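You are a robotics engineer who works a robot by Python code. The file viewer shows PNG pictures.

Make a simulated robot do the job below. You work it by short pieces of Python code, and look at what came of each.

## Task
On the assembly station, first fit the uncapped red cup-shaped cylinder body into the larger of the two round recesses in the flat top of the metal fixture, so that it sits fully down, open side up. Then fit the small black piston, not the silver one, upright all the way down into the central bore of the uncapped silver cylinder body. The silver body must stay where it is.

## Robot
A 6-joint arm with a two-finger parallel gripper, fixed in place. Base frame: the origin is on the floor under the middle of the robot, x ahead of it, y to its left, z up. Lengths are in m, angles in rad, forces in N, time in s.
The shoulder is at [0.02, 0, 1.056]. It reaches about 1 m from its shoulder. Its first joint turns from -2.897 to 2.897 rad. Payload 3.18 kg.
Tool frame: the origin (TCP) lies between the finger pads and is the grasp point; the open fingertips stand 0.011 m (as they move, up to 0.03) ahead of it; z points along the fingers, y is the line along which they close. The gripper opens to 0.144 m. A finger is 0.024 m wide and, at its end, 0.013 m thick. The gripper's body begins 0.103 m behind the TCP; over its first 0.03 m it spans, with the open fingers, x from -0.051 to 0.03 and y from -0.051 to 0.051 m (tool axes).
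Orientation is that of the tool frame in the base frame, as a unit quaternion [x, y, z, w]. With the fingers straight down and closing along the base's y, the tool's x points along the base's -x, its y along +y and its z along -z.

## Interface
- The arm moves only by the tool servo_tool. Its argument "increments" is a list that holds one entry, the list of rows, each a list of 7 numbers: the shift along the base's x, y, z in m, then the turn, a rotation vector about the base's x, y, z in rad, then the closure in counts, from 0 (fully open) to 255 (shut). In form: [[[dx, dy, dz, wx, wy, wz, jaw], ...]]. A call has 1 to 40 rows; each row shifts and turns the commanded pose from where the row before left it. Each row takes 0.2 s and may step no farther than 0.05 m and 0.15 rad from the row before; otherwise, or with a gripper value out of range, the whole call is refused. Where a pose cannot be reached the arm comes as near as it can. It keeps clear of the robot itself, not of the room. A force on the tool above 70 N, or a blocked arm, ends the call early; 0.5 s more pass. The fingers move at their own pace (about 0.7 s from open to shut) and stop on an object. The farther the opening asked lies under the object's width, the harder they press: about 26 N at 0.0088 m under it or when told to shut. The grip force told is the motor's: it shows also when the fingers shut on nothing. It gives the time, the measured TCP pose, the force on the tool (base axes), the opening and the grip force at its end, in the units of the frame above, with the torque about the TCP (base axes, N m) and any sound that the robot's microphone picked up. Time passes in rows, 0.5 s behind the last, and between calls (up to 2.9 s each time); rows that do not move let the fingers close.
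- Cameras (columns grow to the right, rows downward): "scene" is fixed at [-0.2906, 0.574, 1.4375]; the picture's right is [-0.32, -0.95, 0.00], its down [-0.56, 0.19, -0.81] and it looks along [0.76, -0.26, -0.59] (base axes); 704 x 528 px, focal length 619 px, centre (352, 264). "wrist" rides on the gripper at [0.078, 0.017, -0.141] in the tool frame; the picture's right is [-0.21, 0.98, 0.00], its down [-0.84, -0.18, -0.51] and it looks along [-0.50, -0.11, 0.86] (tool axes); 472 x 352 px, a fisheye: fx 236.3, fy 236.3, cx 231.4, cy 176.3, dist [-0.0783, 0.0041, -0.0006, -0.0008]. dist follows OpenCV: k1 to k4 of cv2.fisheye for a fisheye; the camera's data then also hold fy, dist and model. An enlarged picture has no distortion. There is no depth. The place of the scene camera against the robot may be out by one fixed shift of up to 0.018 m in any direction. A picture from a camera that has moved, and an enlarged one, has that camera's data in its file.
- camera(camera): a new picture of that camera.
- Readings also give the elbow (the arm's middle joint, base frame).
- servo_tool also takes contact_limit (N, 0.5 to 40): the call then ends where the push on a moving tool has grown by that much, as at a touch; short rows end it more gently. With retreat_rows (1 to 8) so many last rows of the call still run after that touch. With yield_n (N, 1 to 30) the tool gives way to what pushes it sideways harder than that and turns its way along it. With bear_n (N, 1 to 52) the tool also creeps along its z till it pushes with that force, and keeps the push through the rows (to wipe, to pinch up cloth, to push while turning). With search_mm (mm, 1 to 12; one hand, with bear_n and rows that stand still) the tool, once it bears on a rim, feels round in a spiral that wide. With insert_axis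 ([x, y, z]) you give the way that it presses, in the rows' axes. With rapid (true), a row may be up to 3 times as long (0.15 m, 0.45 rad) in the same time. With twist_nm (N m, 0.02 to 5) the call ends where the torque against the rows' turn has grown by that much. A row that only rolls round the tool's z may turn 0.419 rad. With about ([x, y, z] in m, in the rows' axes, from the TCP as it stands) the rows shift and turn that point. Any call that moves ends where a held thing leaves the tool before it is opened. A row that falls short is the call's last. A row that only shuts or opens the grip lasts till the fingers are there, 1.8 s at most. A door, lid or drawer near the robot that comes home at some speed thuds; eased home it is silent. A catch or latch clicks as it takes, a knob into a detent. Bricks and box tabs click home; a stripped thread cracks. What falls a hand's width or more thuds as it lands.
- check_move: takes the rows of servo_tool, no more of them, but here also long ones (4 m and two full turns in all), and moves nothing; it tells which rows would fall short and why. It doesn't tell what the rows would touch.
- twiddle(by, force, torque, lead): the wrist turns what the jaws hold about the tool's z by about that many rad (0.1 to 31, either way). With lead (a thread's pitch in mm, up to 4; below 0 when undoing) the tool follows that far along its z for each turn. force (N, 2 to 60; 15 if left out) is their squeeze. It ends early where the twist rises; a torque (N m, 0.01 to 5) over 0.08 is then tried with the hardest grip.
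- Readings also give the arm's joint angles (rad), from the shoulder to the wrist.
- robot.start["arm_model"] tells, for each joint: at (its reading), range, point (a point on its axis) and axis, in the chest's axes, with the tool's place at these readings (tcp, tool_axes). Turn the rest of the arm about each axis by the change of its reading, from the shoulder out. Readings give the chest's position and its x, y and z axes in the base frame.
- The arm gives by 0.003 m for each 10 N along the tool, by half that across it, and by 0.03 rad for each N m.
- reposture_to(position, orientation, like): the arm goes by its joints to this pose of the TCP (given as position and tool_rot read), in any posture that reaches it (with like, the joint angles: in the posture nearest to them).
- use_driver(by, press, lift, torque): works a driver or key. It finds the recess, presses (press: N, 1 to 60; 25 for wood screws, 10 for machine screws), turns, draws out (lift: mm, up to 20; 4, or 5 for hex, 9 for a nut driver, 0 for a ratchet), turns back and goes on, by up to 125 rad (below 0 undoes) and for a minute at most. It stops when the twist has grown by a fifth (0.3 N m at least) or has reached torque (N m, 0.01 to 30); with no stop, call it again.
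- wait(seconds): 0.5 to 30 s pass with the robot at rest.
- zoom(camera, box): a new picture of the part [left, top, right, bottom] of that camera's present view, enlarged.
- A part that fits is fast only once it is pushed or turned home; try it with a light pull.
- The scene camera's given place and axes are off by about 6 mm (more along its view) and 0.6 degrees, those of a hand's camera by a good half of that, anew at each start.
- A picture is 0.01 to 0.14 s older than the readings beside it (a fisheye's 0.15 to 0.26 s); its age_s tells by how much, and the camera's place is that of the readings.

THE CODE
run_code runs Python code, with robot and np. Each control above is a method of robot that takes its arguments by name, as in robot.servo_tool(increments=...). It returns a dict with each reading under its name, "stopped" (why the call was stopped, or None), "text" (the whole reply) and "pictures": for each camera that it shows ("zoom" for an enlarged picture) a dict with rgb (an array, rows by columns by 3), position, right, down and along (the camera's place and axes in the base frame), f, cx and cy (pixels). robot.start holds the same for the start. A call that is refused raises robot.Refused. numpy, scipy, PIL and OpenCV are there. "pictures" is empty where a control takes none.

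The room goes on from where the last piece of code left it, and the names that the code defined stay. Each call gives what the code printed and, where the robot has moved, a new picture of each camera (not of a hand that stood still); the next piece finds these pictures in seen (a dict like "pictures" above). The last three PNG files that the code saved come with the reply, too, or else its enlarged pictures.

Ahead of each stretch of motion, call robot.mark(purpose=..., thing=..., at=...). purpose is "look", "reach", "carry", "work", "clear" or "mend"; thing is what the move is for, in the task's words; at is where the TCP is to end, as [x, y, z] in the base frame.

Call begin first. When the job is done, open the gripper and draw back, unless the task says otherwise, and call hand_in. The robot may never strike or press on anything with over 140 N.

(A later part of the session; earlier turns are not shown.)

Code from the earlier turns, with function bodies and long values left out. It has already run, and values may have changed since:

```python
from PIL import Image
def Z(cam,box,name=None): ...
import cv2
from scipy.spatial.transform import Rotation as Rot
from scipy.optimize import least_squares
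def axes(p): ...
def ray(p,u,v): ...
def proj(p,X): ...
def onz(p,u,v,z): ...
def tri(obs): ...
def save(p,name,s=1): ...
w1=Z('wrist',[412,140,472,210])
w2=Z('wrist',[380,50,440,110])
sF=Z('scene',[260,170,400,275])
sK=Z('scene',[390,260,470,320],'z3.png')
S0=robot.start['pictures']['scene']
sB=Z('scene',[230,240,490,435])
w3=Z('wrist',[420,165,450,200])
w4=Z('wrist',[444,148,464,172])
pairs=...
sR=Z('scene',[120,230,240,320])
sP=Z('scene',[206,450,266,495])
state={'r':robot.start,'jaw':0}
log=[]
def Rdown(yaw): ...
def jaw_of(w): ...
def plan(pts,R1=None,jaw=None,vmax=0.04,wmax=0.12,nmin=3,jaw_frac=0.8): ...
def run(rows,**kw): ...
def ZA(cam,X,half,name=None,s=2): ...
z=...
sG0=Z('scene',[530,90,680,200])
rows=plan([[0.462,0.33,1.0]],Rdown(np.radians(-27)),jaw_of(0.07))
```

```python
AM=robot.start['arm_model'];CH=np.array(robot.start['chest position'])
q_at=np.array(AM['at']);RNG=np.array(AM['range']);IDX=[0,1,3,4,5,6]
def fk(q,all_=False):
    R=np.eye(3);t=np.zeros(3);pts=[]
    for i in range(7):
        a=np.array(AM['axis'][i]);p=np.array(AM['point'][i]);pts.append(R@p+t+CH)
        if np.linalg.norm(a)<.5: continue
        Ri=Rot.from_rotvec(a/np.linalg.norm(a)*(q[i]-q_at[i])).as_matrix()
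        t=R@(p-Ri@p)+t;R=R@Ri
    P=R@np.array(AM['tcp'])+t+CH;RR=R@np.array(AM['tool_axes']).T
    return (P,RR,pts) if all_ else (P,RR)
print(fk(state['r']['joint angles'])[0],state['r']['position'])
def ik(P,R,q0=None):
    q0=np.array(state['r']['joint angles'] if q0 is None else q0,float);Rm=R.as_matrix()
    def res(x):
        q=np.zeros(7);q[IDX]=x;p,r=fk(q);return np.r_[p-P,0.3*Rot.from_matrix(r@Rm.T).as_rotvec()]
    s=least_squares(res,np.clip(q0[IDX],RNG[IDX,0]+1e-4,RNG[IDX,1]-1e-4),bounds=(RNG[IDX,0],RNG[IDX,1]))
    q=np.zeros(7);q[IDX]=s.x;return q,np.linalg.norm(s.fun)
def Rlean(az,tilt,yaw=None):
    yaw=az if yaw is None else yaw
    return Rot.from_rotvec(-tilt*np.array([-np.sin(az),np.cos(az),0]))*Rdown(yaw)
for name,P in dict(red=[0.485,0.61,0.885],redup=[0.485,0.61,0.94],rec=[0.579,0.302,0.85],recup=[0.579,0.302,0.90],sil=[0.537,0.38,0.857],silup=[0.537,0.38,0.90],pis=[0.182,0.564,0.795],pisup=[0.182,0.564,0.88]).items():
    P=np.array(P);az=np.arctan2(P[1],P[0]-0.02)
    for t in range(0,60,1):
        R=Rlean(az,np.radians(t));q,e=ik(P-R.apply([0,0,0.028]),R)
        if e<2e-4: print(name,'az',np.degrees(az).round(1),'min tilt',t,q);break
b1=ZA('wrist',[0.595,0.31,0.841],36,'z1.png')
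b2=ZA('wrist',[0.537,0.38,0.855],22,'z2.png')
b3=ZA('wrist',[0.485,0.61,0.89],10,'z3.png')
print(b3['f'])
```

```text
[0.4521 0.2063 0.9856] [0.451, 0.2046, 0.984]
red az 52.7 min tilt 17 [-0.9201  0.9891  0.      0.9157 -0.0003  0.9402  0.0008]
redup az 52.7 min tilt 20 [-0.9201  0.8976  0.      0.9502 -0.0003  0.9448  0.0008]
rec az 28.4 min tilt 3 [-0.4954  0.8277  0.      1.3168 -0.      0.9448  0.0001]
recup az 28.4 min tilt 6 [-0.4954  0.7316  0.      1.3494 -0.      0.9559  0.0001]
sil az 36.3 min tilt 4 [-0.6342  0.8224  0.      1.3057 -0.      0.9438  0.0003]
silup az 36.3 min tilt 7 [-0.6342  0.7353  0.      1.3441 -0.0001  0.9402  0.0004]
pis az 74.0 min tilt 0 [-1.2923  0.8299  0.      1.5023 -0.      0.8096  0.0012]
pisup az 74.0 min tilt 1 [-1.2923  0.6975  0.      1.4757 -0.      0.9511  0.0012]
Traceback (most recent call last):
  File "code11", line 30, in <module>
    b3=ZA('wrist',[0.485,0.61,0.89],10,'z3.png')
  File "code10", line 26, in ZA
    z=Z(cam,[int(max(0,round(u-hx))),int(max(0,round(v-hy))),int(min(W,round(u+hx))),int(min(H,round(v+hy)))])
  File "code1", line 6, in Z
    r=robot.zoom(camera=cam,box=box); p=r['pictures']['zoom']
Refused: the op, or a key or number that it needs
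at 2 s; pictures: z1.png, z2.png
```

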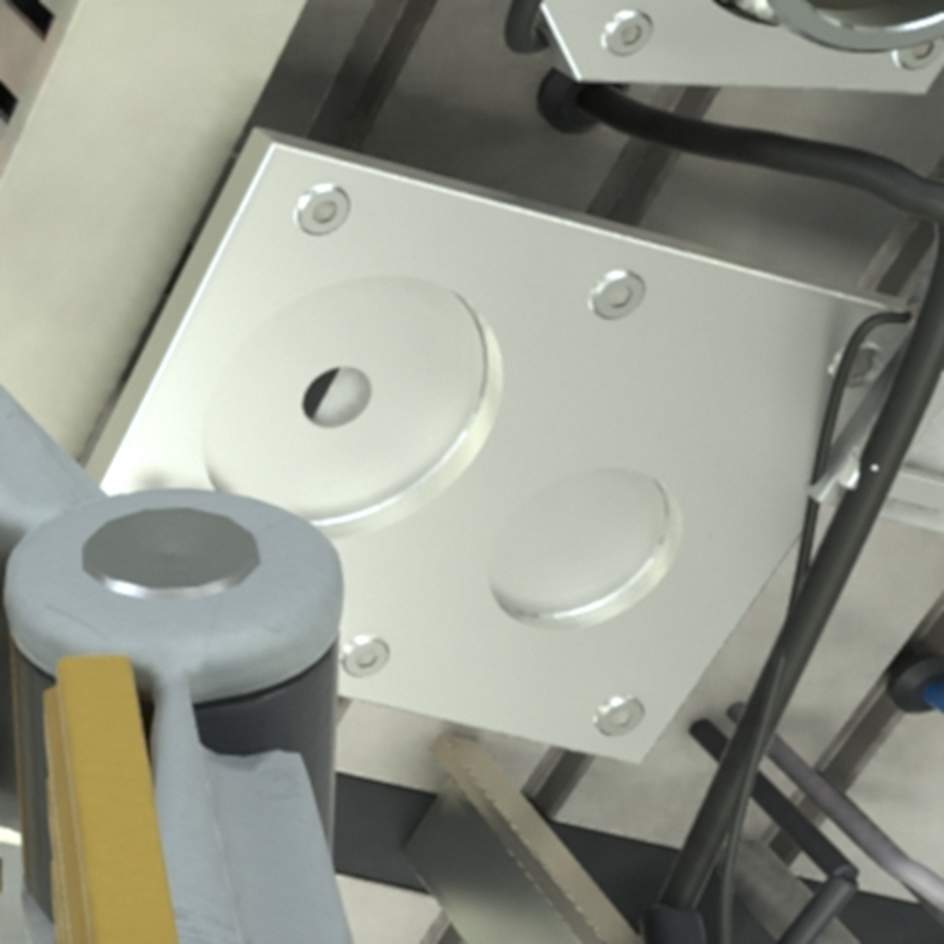

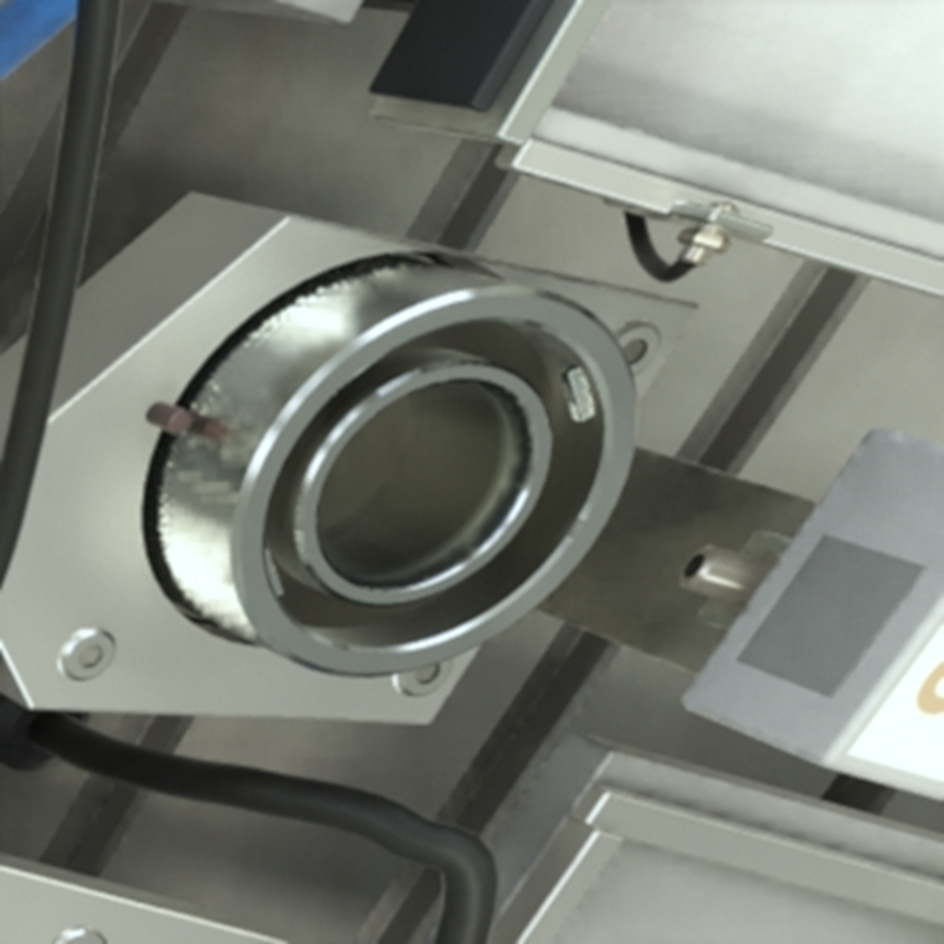

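```python
for z in (w3,b1,b2):
    R=Rot.from_quat(z['quat']);print(R.inv().apply(z['position']-z['tcp']),'\n',R.inv().apply(axes(z)))
print(state['r']['position'],state['r']['tool_rot'])
sR2=Z('scene',[138,252,198,297]);save(sR2,'z1.png',1.5)
bF=Z('wrist',[110,110,350,300]);save(bF,'z2.png',2);bF['tcp']=b1['tcp'];bF['quat']=b1['quat']
sG1=Z('scene',[370,110,500,210],'z3.png')
```

```text
[ 0.0785  0.0152 -0.1425] 
 [[-0.2071  0.9784 -0.0015]
 [-0.8426 -0.179  -0.5079]
 [-0.4972 -0.104   0.8614]]
[ 0.0772  0.0167 -0.1431] 
 [[-0.2095  0.9777 -0.0023]
 [-0.8427 -0.1818 -0.5068]
 [-0.4959 -0.1043  0.8621]]
[ 0.0772  0.0167 -0.1431] 
 [[-0.2095  0.9777 -0.0023]
 [-0.8427 -0.1818 -0.5068]
 [-0.4959 -0.1043  0.8621]]
[0.451, 0.2046, 0.984] [0.161, 0.987, -0.001, 0.002]
at 2 s; pictures: z1.png, z2.png, z3.png
```

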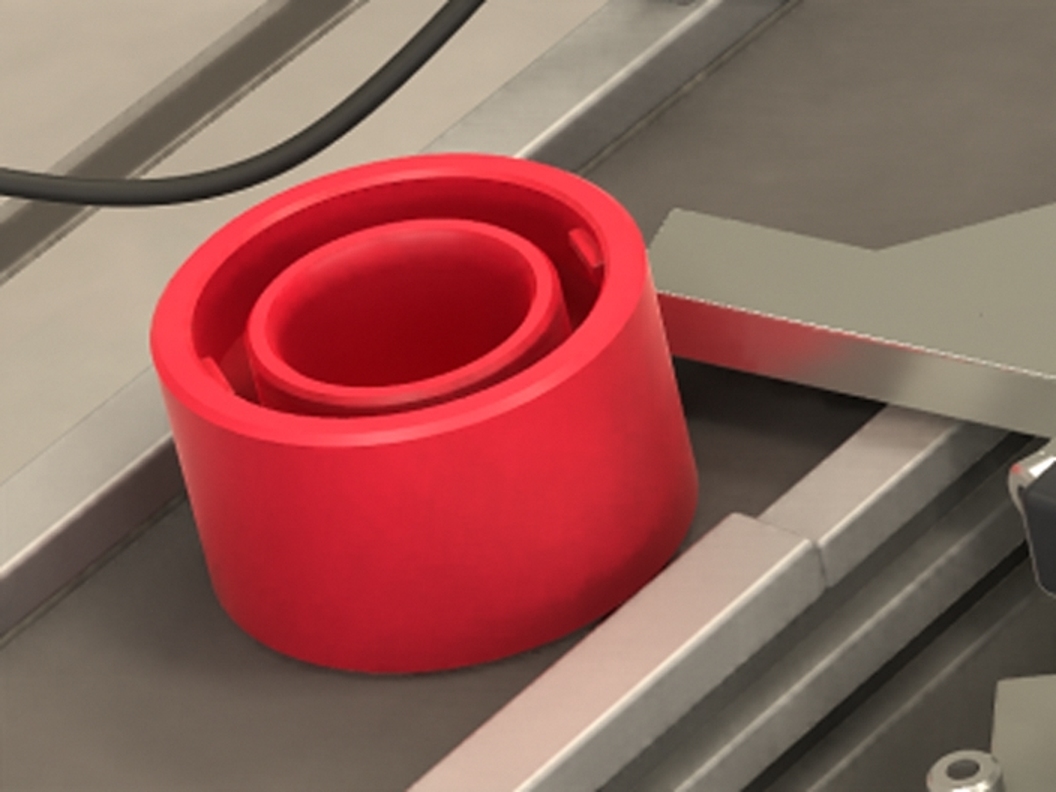

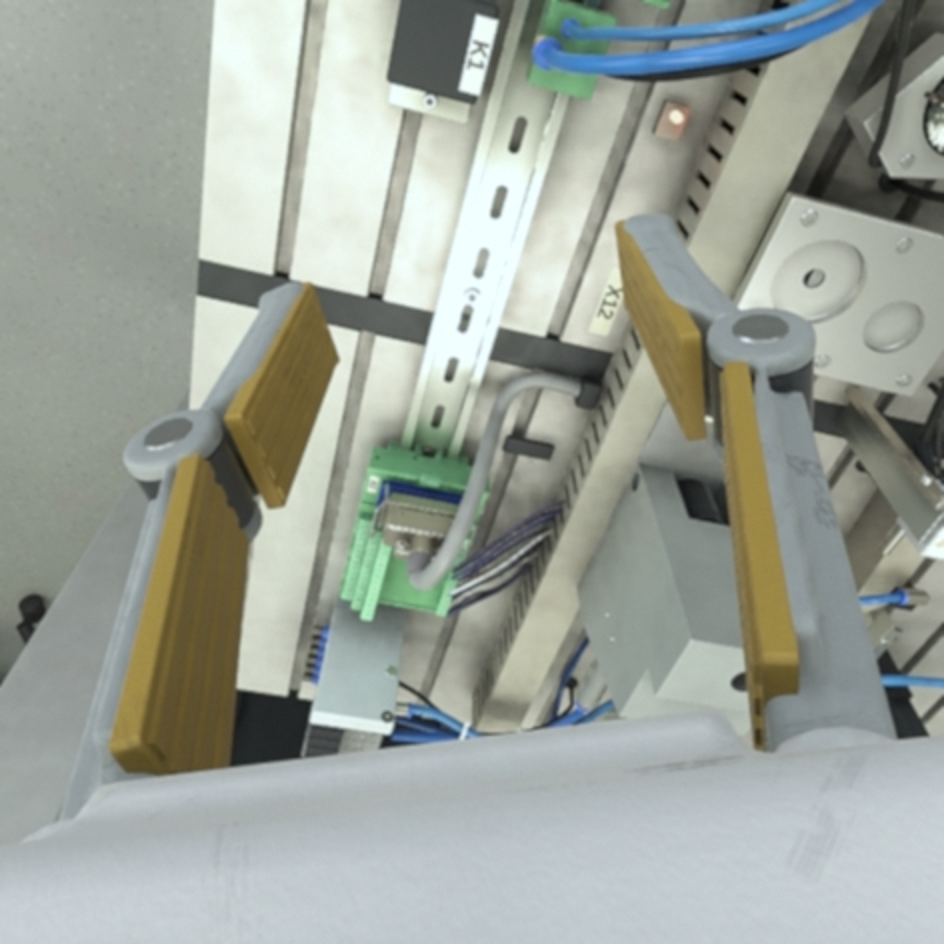

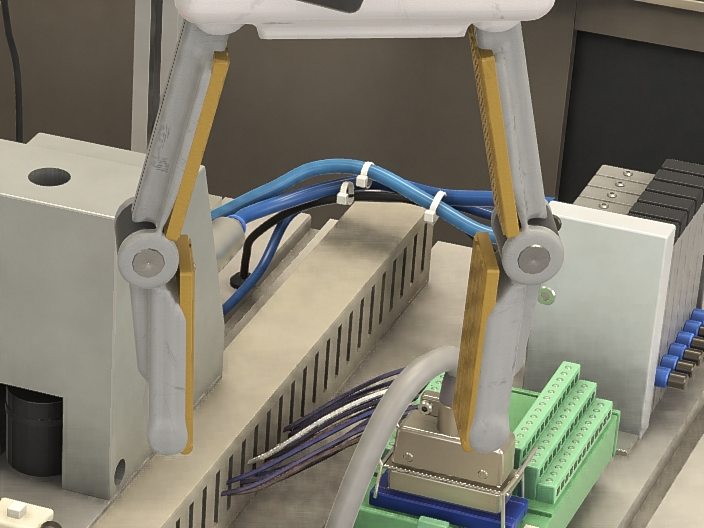

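```python
def go(pts,R1=None,jaw=None,kw={},**pk):
    rows=plan(pts,R1,jaw,**pk)
    c=robot.check_move(increments=[rows])['text'];print(len(rows),'rows;',c)
    if 'fall short' in c and not c.lower().startswith('no'): return None
    return run(rows,**kw)
Rg=Rlean(np.radians(45),np.radians(23))
tcp=np.array([0.468,0.593,0.95])-Rg.apply([0,0,0.028]);print(tcp,ik(tcp,Rg))
robot.mark(purpose='reach',thing='red cylinder body',at=[0.477,0.602,0.91])
r=go([tcp],Rg,jaw_of(0.066))
```

```text
[0.4603 0.5853 0.9758] (array([-0.9497,  0.7738,  0.    ,  1.1797, -0.0898,  0.7936,  0.2145]), np.float64(2.7034669894017027e-09))
12 rows; every row is in reach
clock: 5.3
position: [0.4601, 0.5867, 0.9783]
tool_rot: [-0.374, 0.906, 0.079, 0.182]
ft_force: [0.1, -0.1, -0.3]
moment: [0.01, -0.01, -0.03]
grip_width: 0.0672
grip_force: 0.1
joint angles: [-0.948, 0.777, 0.0, 1.162, -0.08, 0.808, 0.209]
elbow: [0.1966, 0.2464, 1.3082]
joints allow a turn about the tool's z of: [2.793, -3.142]
chest position: [0.0008, 0.0004, 1.0561]
chest axes: [[1.0, 0.0, 0.0], [0.0, 1.0, 0.0], [0.0, 0.0, 1.0]]
at 5 s; pictures: scene, wrist
```

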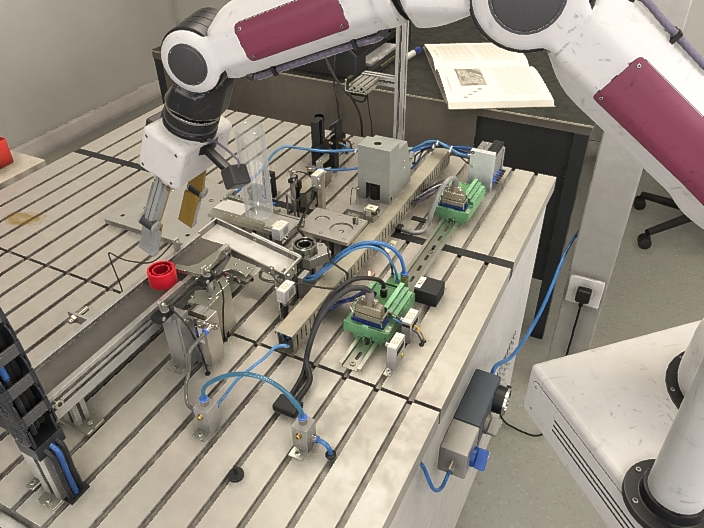

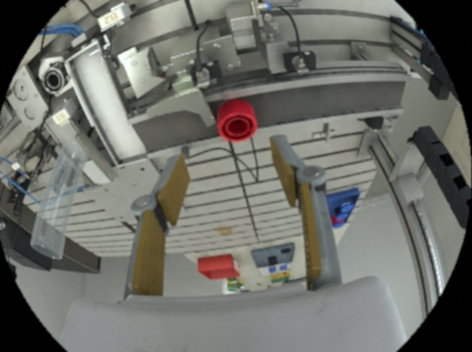

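```python
def ZW(box,name=None,s=2):
    z=Z('wrist',box);z['tcp']=np.array(state['r']['position']);z['quat']=np.array(state['r']['tool_rot']);z['q']=np.array(state['r']['joint angles'])
    if name: save(z,name,s)
    return z
c1=ZW([190,80,270,160],'z1.png')
c2=ZW([140,30,330,230],'z2.png')
sG2=Z('scene',[110,170,270,290]);save(sG2,'z3.png',1.5)
for z in (c1,):
    R=Rot.from_quat(z['quat']);print(R.inv().apply(z['position']-z['tcp']),'\n',R.inv().apply(axes(z)))
print(fk(c1['q'])[0])
```

```text
[ 0.0776  0.0168 -0.1413] 
 [[-0.2102  0.9777  0.0009]
 [-0.8421 -0.1805 -0.5083]
 [-0.4968 -0.1076  0.8611]]
[0.4611 0.5871 0.9794]
at 5 s; pictures: z1.png, z2.png, z3.png
```

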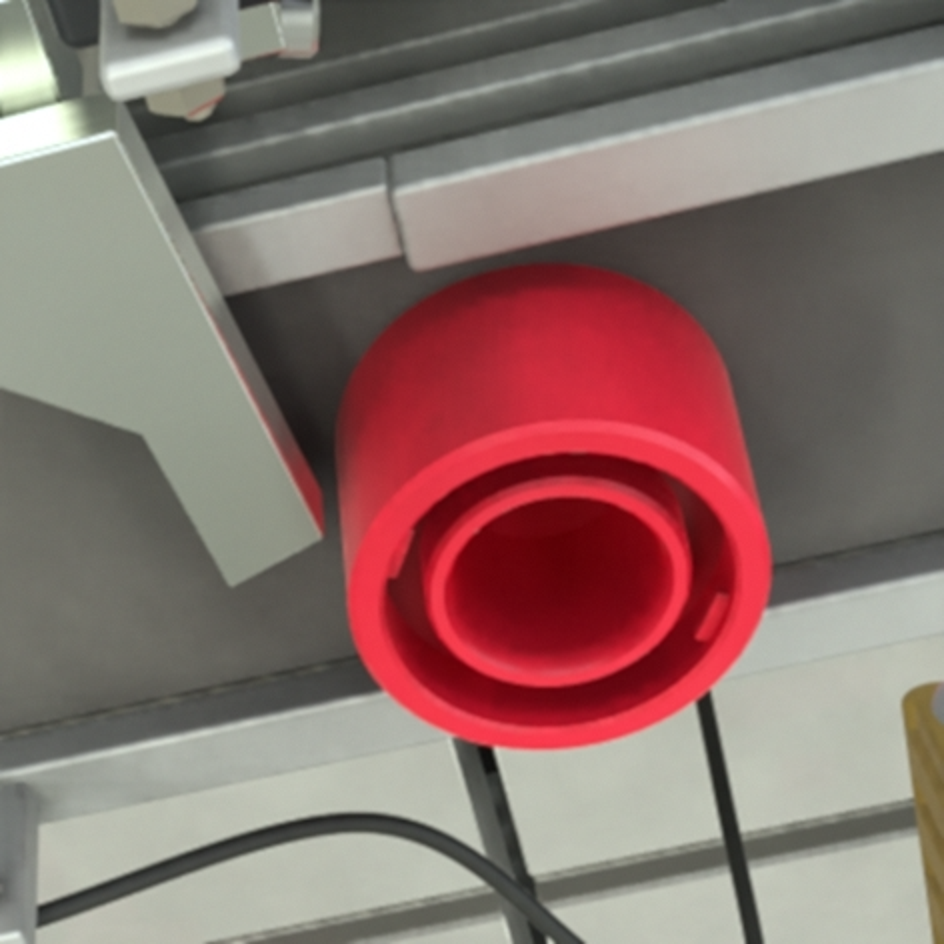

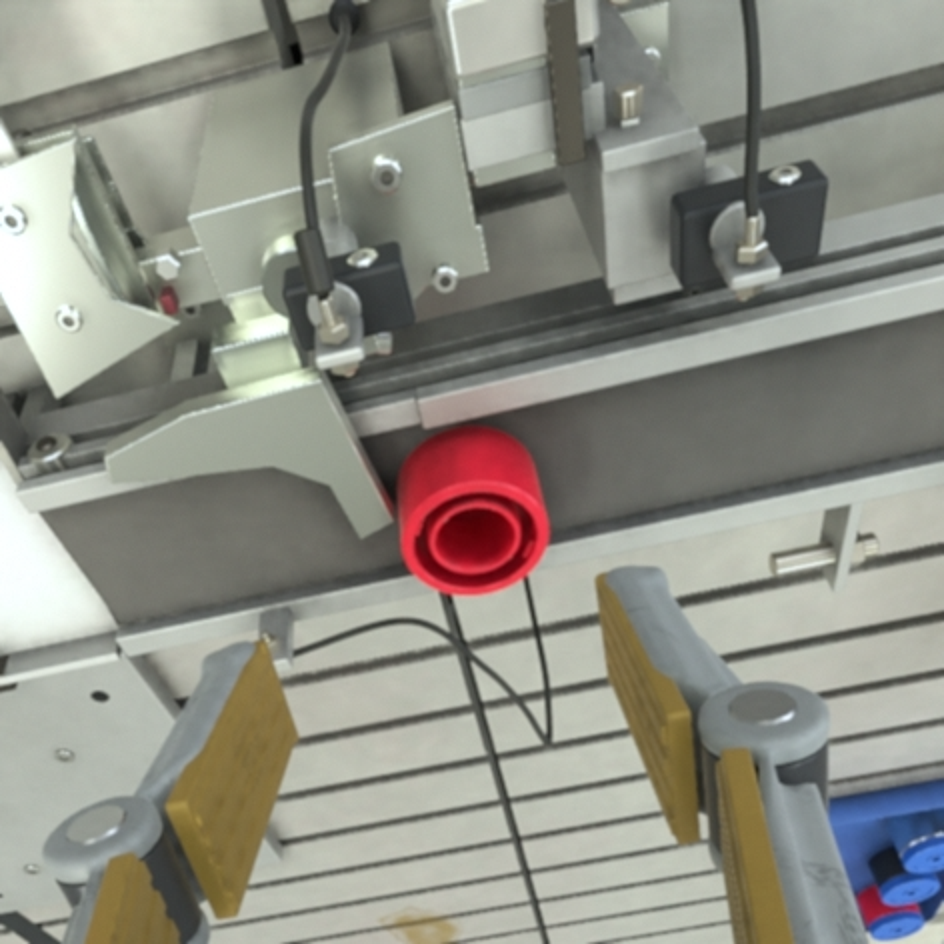

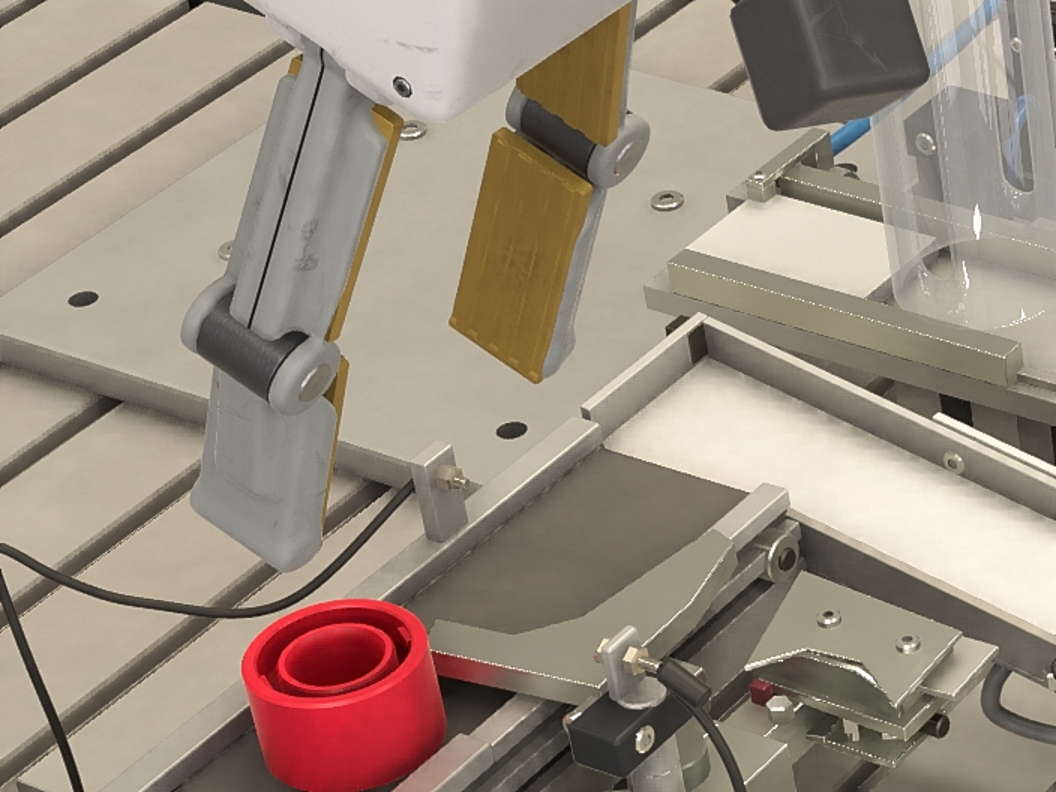

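```python
c3=ZW([36,62,72,98],'z1.png');print(c3['f'])
c4=ZW([250,0,420,130],'z2.png');print(c4['f'])
c5=ZW([0,0,472,352],'z3.png')
```

```text
813.7
228.6
at 5 s; pictures: z1.png, z2.png, z3.png
```

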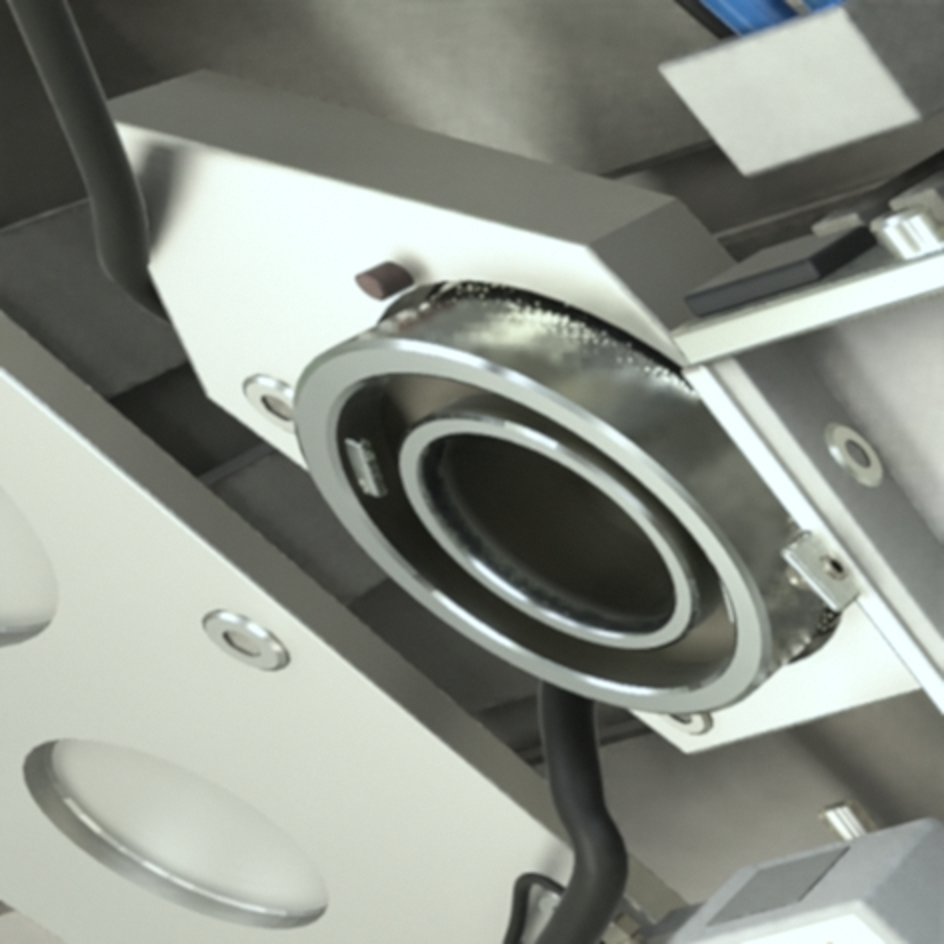

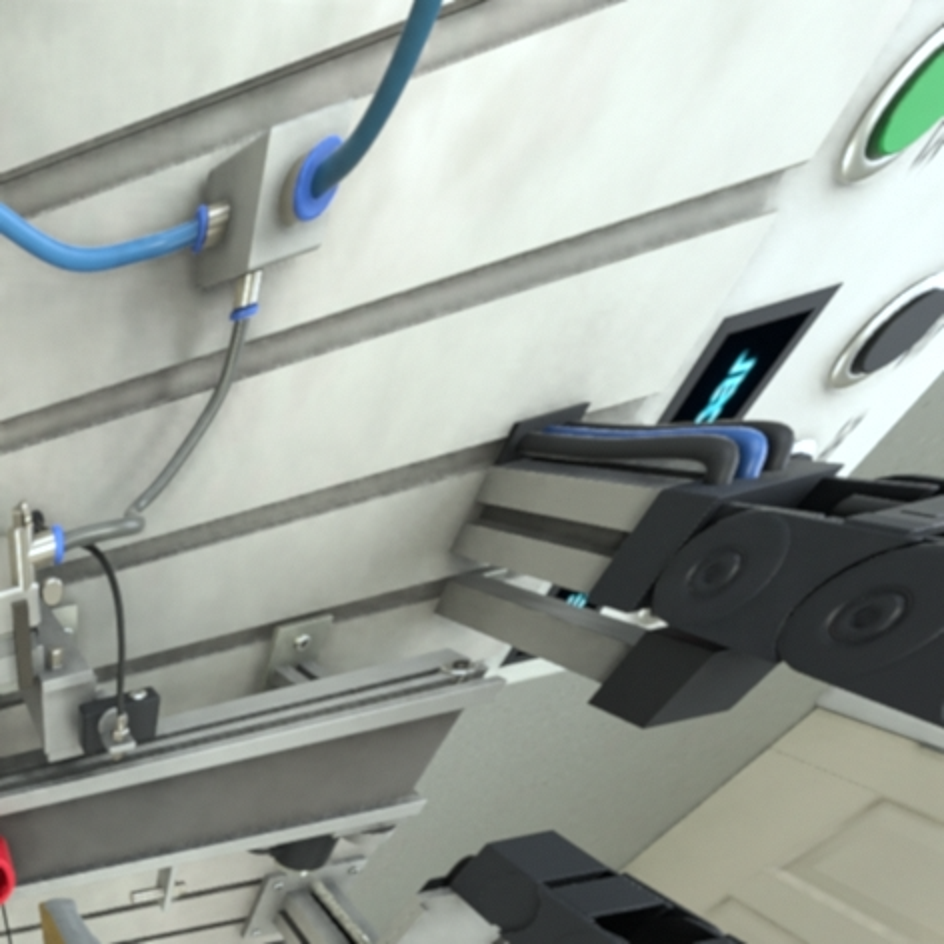

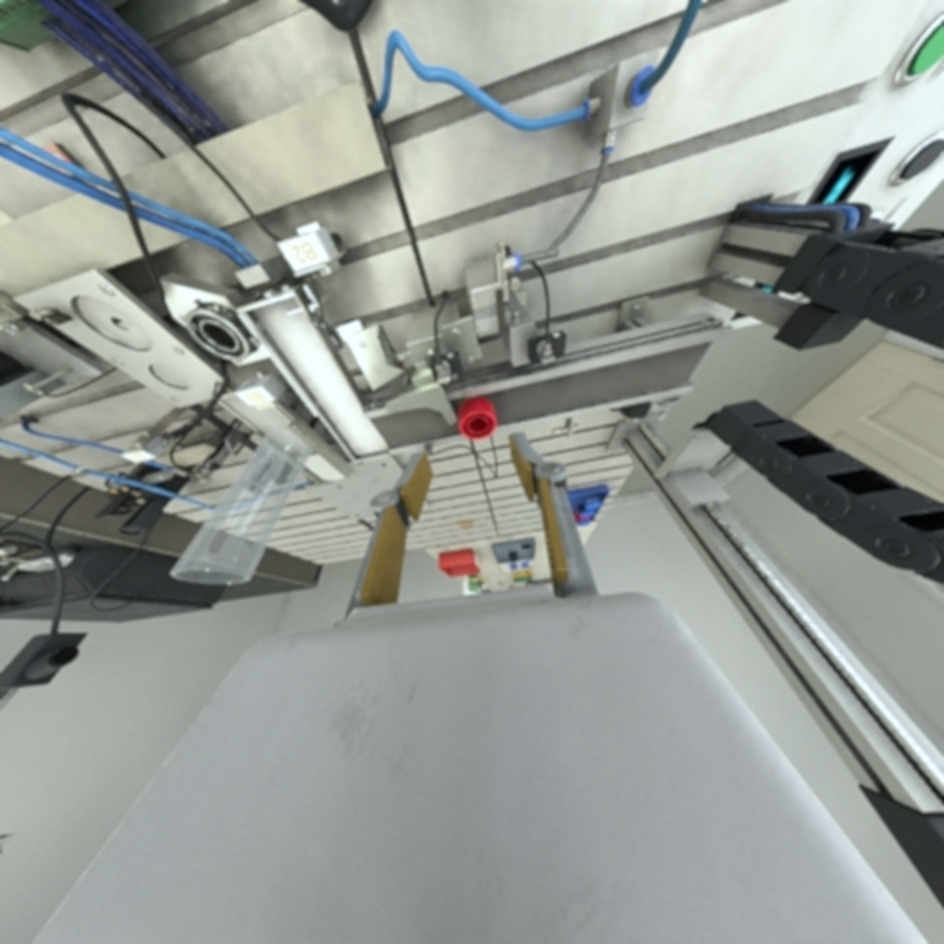

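```python
POSES={}  # name -> dict(tcp,quat,cam pos,cam axes,width)
def addpose(n,z,w): POSES[n]=dict(tcp=z['tcp'],R=Rot.from_quat(z['quat']),cp=np.array(z['position']),cR=Rot.from_matrix(axes(z).T),w=w)
addpose('A',w3,0.1433);addpose('B',b1,0.0764);addpose('C',c1,0.0672)
M0p=np.array([0.078,0.0167,-0.1413]);M0R=Rot.from_matrix(np.array([[-0.2089,0.9779,0],[-0.8425,-0.180,-0.5077],[-0.4966,-0.106,0.8615]]).T)
OBS=[];COBS=[];FOBS=[];CIRC={}
def nrm(z,s,uv):
    uv=np.atleast_2d(np.array(uv,float))/s; return np.c_[(uv[:,0]-z['cx'])/z['f'],(uv[:,1]-z['cy'])/z['f']]
def ob(name,cam,z,s,uv,sig=1.5): OBS.append((name,cam,nrm(z,s,uv)[0],z['f']*s/sig))
def cob(name,cam,z,s,uvs,sig=2.): COBS.append((name,cam,nrm(z,s,uvs),z['f']*s/sig))
def fob(pose,sx,sy,cam,z,s,uv,sig=3): FOBS.append((pose,sx,sy,cam,nrm(z,s,uv)[0],z['f']*s/sig))
for n,(a,b,c) in dict(s1=((421,347),(648,124),(324,210)),s2=((305,313),(783,293),(619,294)),s3=((504,256),(149,459),None),s4=((402,230),(283,583),(367,657)),s5=((296,202),(418,706),(620,716)),k1=((442,370),(661,45),(273,146)),pin=((488,236),(348,461),None)).items():
    ob(n,'S',sF,1,a,1);ob(n,'A',w3,2,b,3)
    if c: ob(n,'B',b1,2,c,2)
ob('s2','C',c3,2,(245,642),3)
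ob('s6','S',sF,1,(306,376),1);ob('s6','A',w4,2,(335,405),3);ob('s6','B',b2,2,(91,654),3)
ob('K1','S',sK,1,(270,195),3);ob('K1','A',w2,2,(424,845));ob('K1','B',bF,2,(481,56))
ob('rs','S',sB,1,(332,334));ob('rs','A',w2,2,(916,412),3)
for n,a,b in [('defl',(675,209),(231,587)),('rail_i',(735,513),(415,271)),('rail_o',(812,543),(394,190))]: ob(n,'S',sR2,1.5,a,4);ob(n,'C',c1,2,b,3)
ob('p1','S',sR,1,(427,386));ob('p1','C',c2,2,(444,280));ob('p2','S',sR,1,(528,397));ob('p2','C',c2,2,(385,177))
for n,a,b in [('p3',(828,616),(68,320)),('p4',(907,641),(10,220)),('hole',(511,430),(100,696)),('sens',(622,632),(340,360))]: ob(n,'S',sG2,1.5,a,2 if n!='sens' else 8);ob(n,'C',c2,2,b,1.5 if n!='sens' else 8)
fob('B',1,-1,'B',bF,2,(309,283));fob('B',-1,-1,'B',bF,2,(339,358));fob('B',1,1,'B',bF,2,(616,224))
fob('C',1,-1,'C',c2,2,(266,639));fob('C',-1,-1,'C',c2,2,(299,738));fob('C',1,1,'C',c2,2,(597,578))
fob('C',1,-1,'S',sG2,1.5,(535,383),4);fob('C',-1,-1,'S',sG2,1.5,(450,323),4)
fob('A',1,-1,'S',sG0,1,(503,383));fob('A',-1,-1,'S',sG0,1,(458,352));fob('A',1,1,'S',sG0,1,(141,455))
fob('B',1,1,'S',sG1,1,(192,453));fob('B',1,-1,'S',sG1,1,(467,452))
CIRC['red']=[0.485,0.61,0.895,0.0165]   # inner edge of the outer rim
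cob('red','C',c1,2,[(384,600),(735,580),(570,452),(555,725),(450,487),(680,482),(690,680),(430,680)],3)
cob('red','S',sR2,1.5,[(191,330),(606,255),(450,175),(350,417),(290,213),(520,365),(560,196),(240,398)],3)
CIRC['sil']=[0.537,0.38,0.855,0.0165]
cob('sil','B',b2,2,[(264,535),(604,425),(492,319),(370,646),(340,378),(540,570)],3)
cob('sil','C',c3,2,[(334,430),(736,625),(405,373),(665,688),(580,439),(480,615)],3)
PTS={}
def camof(par,cam):
    if cam=='S': return par['Sp'],par['SR']
    p,R=par['T'][cam];return p+R@par['Mp'],R@par['MR']
def BA(verbose=True,sp=0.0007,sr=0.002):
    names=sorted({o[0] for o in OBS});pn=list(POSES);cn=list(CIRC);fn=sorted({o[0] for o in FOBS})
    SR0=Rot.from_matrix(axes(S0).T)
    for n in names:
        if n not in PTS:
            o=[]
            for m,cam,xy,w in OBS:
                if m==n:
                    A=axes(S0) if cam=='S' else POSES[cam]['cR'].as_matrix().T
                    o.append((dict(position=S0['position'] if cam=='S' else POSES[cam]['cp'],right=A[0],down=A[1],along=A[2],f=1,cx=0,cy=0),*xy))
            PTS[n]=tri(o)[0]
    x0=np.r_[np.zeros(12),np.zeros(6*len(pn)),np.concatenate([PTS[n] for n in names]),np.concatenate([CIRC[c] for c in cn]),0.011,np.concatenate([[0.025,0.] for f in fn])]
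    def unpack(x):
        par=dict(Sp=S0['position']+x[0:3],SR=(SR0*Rot.from_rotvec(x[3:6])).as_matrix(),Mp=M0p+x[6:9],MR=(M0R*Rot.from_rotvec(x[9:12])).as_matrix(),T={});i=12
        for n in pn: par['T'][n]=(POSES[n]['tcp']+x[i:i+3],(Rot.from_rotvec(x[i+3:i+6])*POSES[n]['R']).as_matrix());i+=6
        par['P']={};par['C']={};par['F']={}
        for n in names: par['P'][n]=x[i:i+3];i+=3
        for n in cn: par['C'][n]=x[i:i+4];i+=4
        par['hw']=x[i];i+=1
        for n in fn: par['F'][n]=x[i:i+2];i+=2
        return par
    def res(x,det=False):
        par=unpack(x);out=[('prior',np.r_[x[0:3]/0.012,x[3:6]/0.01,x[6:9]/0.003,x[9:12]/0.006])]
        for k,n in enumerate(pn):
            p,R=par['T'][n];d=x[12+6*k:18+6*k]
            out.append(('pose'+n,np.r_[d[:3]/sp,d[3:]/sr,(p+R@M0p-POSES[n]['cp'])/sp,(Rot.from_matrix(R)*M0R*POSES[n]['cR'].inv()).as_rotvec()/sr]))
        for n,cam,xy,w in OBS:
            cp,cR=camof(par,cam);c=(par['P'][n]-cp)@cR;out.append((n+cam,(c[:2]/c[2]-xy)*w))
        for n,sx,sy,cam,xy,w in FOBS:
            p,R=par['T'][n];X=p+R@np.array([sx*par['hw'],sy*(POSES[n]['w']/2+par['F'][n][1]),par['F'][n][0]])
            cp,cR=camof(par,cam);c=(X-cp)@cR;out.append(('f'+n+cam,(c[:2]/c[2]-xy)*w))
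        for n in fn: out.append(('w'+n,np.array([par['F'][n][1]/0.0006])))
        for n,cam,xy,w in COBS:
            cp,cR=camof(par,cam);C=par['C'][n]
            def g(xy):
                d=np.c_[xy,np.ones(len(xy))]@cR.T;X=cp+d*((C[2]-cp[2])/d[:,2])[:,None];return np.linalg.norm(X[:,:2]-C[:2],axis=1)-C[3]
            g0=g(xy);gr=np.hypot(g(xy+[1e-5,0])-g0,g(xy+[0,1e-5])-g0)/1e-5
            out.append(('c'+n+cam,g0/gr*w))
        return out if det else np.concatenate([o[1] for o in out])
    s=least_squares(res,x0,x_scale=0.001,loss='soft_l1',f_scale=2);par=unpack(s.x)
    sd=np.sqrt(np.diag(np.linalg.pinv(s.jac.T@s.jac)));par['x']=s.x
    PTS.update(par['P']);CIRC.update(par['C'])
    if verbose:
        print('cost',s.cost,len(s.fun)-len(s.x));print('scene',s.x[:6],sd[:6]);print('mount',s.x[6:12],sd[6:12])
        for k,n in enumerate(pn): print(n,s.x[12+6*k:18+6*k])
        print('hw',par['hw'],par['F']);i=12+6*len(pn)+3*len(names)
        for k,n in enumerate(cn): print(n,par['C'][n],sd[i+4*k:i+4*k+4])
        print([(n,np.abs(v).max().round(1)) for n,v in res(s.x,True) if np.abs(v).max()>1.8])
    return par
par=BA()
for n,v in par['P'].items(): print(n,v)
c6=ZW([320,180,370,240],'z1.png')
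c7=ZW([190,230,310,300],'z2.png')
```

```text
cost 32.093419415033864 95
scene [-0.0055 -0.0091 -0.0037 -0.0014 -0.0163  0.0059] [0.0027 0.0029 0.0037 0.0034 0.0031 0.0024]
mount [ 0.0019  0.0025 -0.0014  0.0022  0.0005 -0.0028] [0.0009 0.0005 0.0024 0.0038 0.0018 0.0017]
A [-0.0003 -0.0006  0.0007  0.0013 -0.0003  0.0015]
B [ 0.0005  0.      0.0005  0.0012  0.0001 -0.0002]
C [ 0.0002 -0.      0.0002 -0.0005 -0.     -0.0013]
hw 0.01192721727321474 {'A': array([0.0065, 0.0003]), 'B': array([0.0231, 0.0009]), 'C': array([0.023 , 0.0006])}
red [0.4741 0.6151 0.8992 0.0166] [0.0011 0.0011 0.0028 0.0001]
sil [0.5344 0.3875 0.8528 0.0168] [0.001  0.0007 0.0028 0.0001]
[('k1S', np.float64(2.4)), ('credC', np.float64(2.8)), ('credS', np.float64(1.9))]
K1 [0.4216 0.2253 0.8139]
defl [0.4976 0.5932 0.8864]
hole [0.7061 0.57   0.8013]
k1 [0.5342 0.3128 0.837 ]
p1 [0.4301 0.5782 0.8728]
p2 [0.4187 0.5555 0.8722]
p3 [0.4801 0.508  0.8789]
p4 [0.4648 0.4923 0.8787]
pin [0.5841 0.2793 0.8529]
rail_i [0.4622 0.5927 0.8796]
rail_o [0.4565 0.5869 0.8791]
rs [0.3072 0.3783 0.7893]
s1 [0.5464 0.3159 0.838 ]
s2 [0.5796 0.3477 0.838 ]
s3 [0.5919 0.2709 0.838 ]
s4 [0.621  0.2998 0.8378]
s5 [0.652  0.3308 0.8378]
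s6 [0.5426 0.3579 0.838 ]
sens [0.4388 0.5548 0.9149]
at 5 s; pictures: z1.png, z2.png
```

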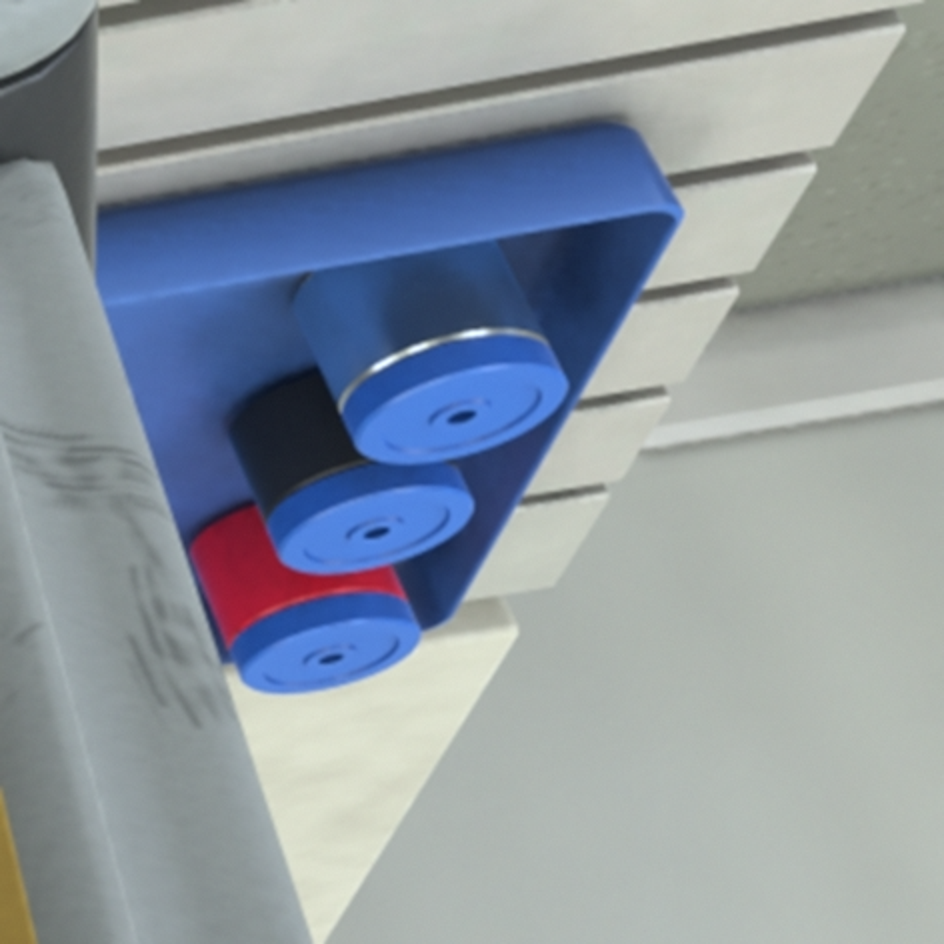

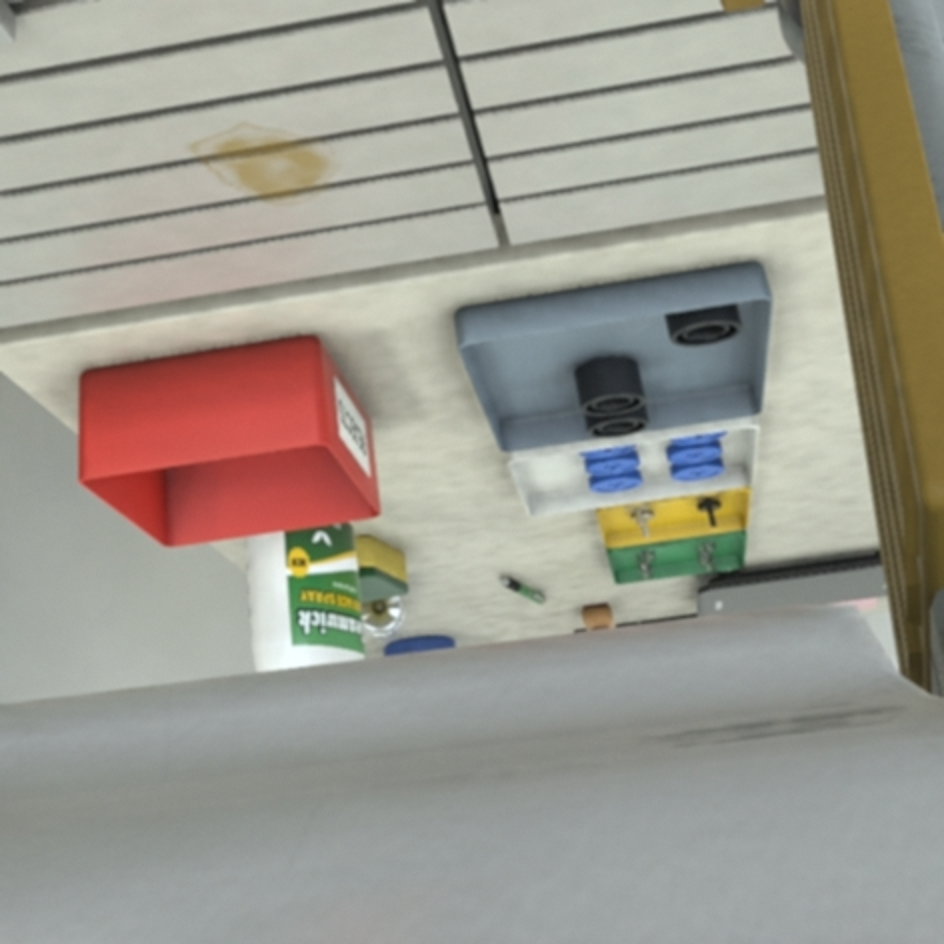

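```python
def cc(z,cam):
    p,R=camof(par,cam);d=dict(z);d.update(position=p,right=R[:,0],down=R[:,1],along=R[:,2]);return d
red=par['C']['red'][:3].copy()
az=np.radians(80);l=np.array([np.cos(az),np.sin(az),0]);c=np.array([np.sin(az),-np.cos(az),0])
def rel(X,o=None): d=X-(red if o is None else o);return (np.array([d@c,d@l,d[2]])*1000).round(1)
zd=par['P']['defl'][2]
for uv in [(231,587),(322,538),(117,133)]: print('defl',rel(onz(cc(c1,'C'),uv[0]/2,uv[1]/2,zd)))
X,e=tri([(cc(sG2,'S'),432/1.5,450/1.5),(cc(c2,'C'),139,331)]);print('far sensor',rel(X),e,rel(par['P']['sens']))
for t in (23,25,27):
    R=Rlean(az,np.radians(t))
    for dz in (-0.011,0.02,0.04):
        print(t,dz,ik(red+[0,0,dz]+0.003*l-R.apply([0,0,0.0255]),R))
def overlay(z,cam,circs=(),pts=(),name='z1.png',s=2):
    p=cc(z,cam);im=cv2.resize(z['rgb'],None,fx=s,fy=s,interpolation=cv2.INTER_CUBIC);a=np.linspace(0,2*np.pi,73)
    for C in circs:
        for u,v in proj(p,np.c_[C[0]+C[3]*np.cos(a),C[1]+C[3]*np.sin(a),np.full(73,C[2])])*s: cv2.circle(im,(int(u),int(v)),1,(0,255,0),-1)
    for X in pts:
        u,v=proj(p,np.array(X))[0]*s;cv2.circle(im,(int(u),int(v)),3,(0,0,255),-1)
    Image.fromarray(im).save(name)
cs=[[*red,0.0166],[red[0],red[1],red[2]-0.0007,0.02],[red[0],red[1],red[2]-0.0243,0.02]]
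overlay(c1,'C',cs);overlay(sR2,'S',cs,name='z2.png',s=1.5)
```

```text
defl [ 27.  -17.3 -12.8]
defl [ 16.7 -14.4 -12.8]
defl [ -4.5 -55.1 -12.8]
far sensor [ 66.1 -16.9   6.9] [0.0005588483487051133, 0.0005588483487050618] [-24.4 -65.6  15.7]
23 -0.011 (array([-0.8612,  0.9485,  0.    ,  1.0285,  0.2725,  0.8333, -0.6852]), np.float64(8.008934065547062e-10))
23 0.02 (array([-0.8612,  0.9204,  0.    ,  0.9911,  0.2579,  0.8966, -0.6626]), np.float64(8.92421746961794e-11))
23 0.04 (array([-0.8612,  0.9055,  0.    ,  0.9606,  0.2492,  0.9405, -0.6483]), np.float64(1.4699927764183506e-08))
25 -0.011 (array([-0.854 ,  0.9271,  0.    ,  1.0853,  0.317 ,  0.7748, -0.7301]), np.float64(5.029062556407559e-12))
25 0.02 (array([-0.854 ,  0.8969,  0.    ,  1.0511,  0.2983,  0.8363, -0.703 ]), np.float64(1.5632686882679215e-09))
25 0.04 (array([-0.854 ,  0.8804,  0.    ,  1.0232,  0.2872,  0.8787, -0.6861]), np.float64(1.227249305285076e-07))
27 -0.011 (array([-0.8468,  0.9083,  0.    ,  1.138 ,  0.368 ,  0.7197, -0.7817]), np.float64(1.767811520256503e-13))
27 0.02 (array([-0.8468,  0.8761,  0.    ,  1.1066,  0.3441,  0.7793, -0.7492]), np.float64(1.4541924239171593e-11))
27 0.04 (array([-0.8468,  0.8582,  0.    ,  1.0809,  0.3301,  0.8204, -0.7291]), np.float64(3.196102315456988e-10))
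at 5 s; pictures: z1.png, z2.png
```

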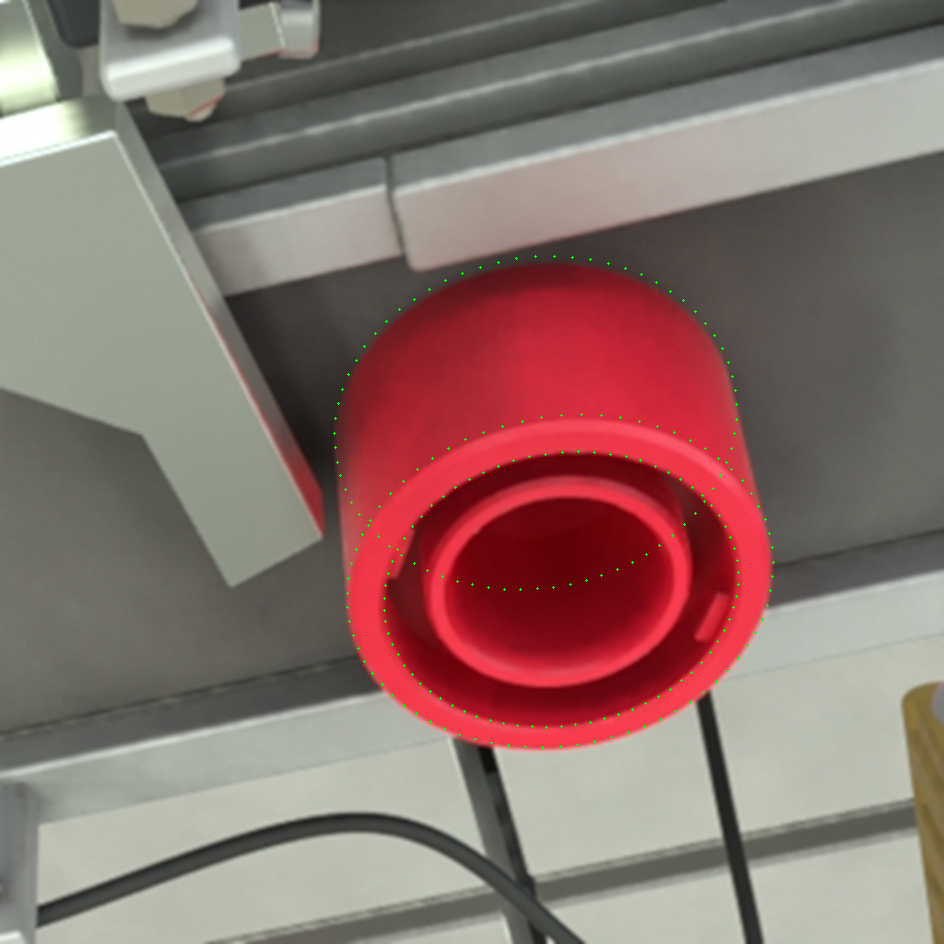

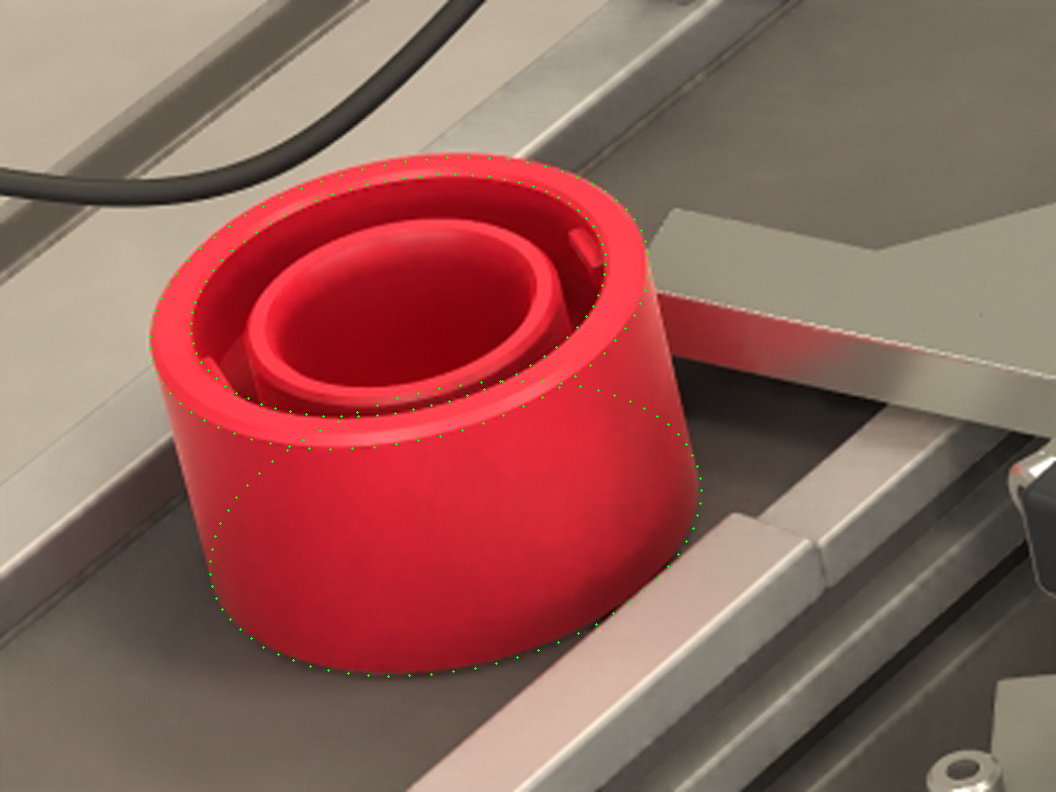

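```python
Rg=Rlean(az,np.radians(24))
gr=red+[0,0,-0.0105]+0.002*l-Rg.apply([0,0,0.0255])
robot.mark(purpose='reach',thing='red cylinder body',at=gr.tolist())
r=go([gr+[0,0,0.02]],Rg,jaw_of(0.056))
print(gr+[0,0,0.02],Rg.as_quat())
d1=ZW([170,80,310,220],'z1.png')
sG3=Z('scene',[120,225,220,300]);save(sG3,'z2.png',1.5)
```

```text
8 rows; every row is in reach
clock: 7.4
position: [0.4745, 0.6066, 0.9312]
tool_rot: [-0.627, 0.75, 0.137, 0.159]
ft_force: [-0.6, -0.2, 0.8]
moment: [-0.02, 0.02, 0.0]
grip_width: 0.0552
grip_force: 0.0
joint angles: [-0.853, 0.92, 0.0, 1.035, 0.293, 0.843, -0.698]
elbow: [0.2405, 0.2497, 1.2645]
joints allow a turn about the tool's z of: [3.665, -2.269]
chest position: [0.0008, 0.0004, 1.0561]
chest axes: [[1.0, 0.0, 0.0], [0.0, 1.0, 0.0], [0.0, 0.0, 1.0]]
[0.4727 0.6068 0.932 ] [-0.6287  0.7493  0.1336  0.1593]
at 7 s; pictures: scene, wrist, z1.png, z2.png
```

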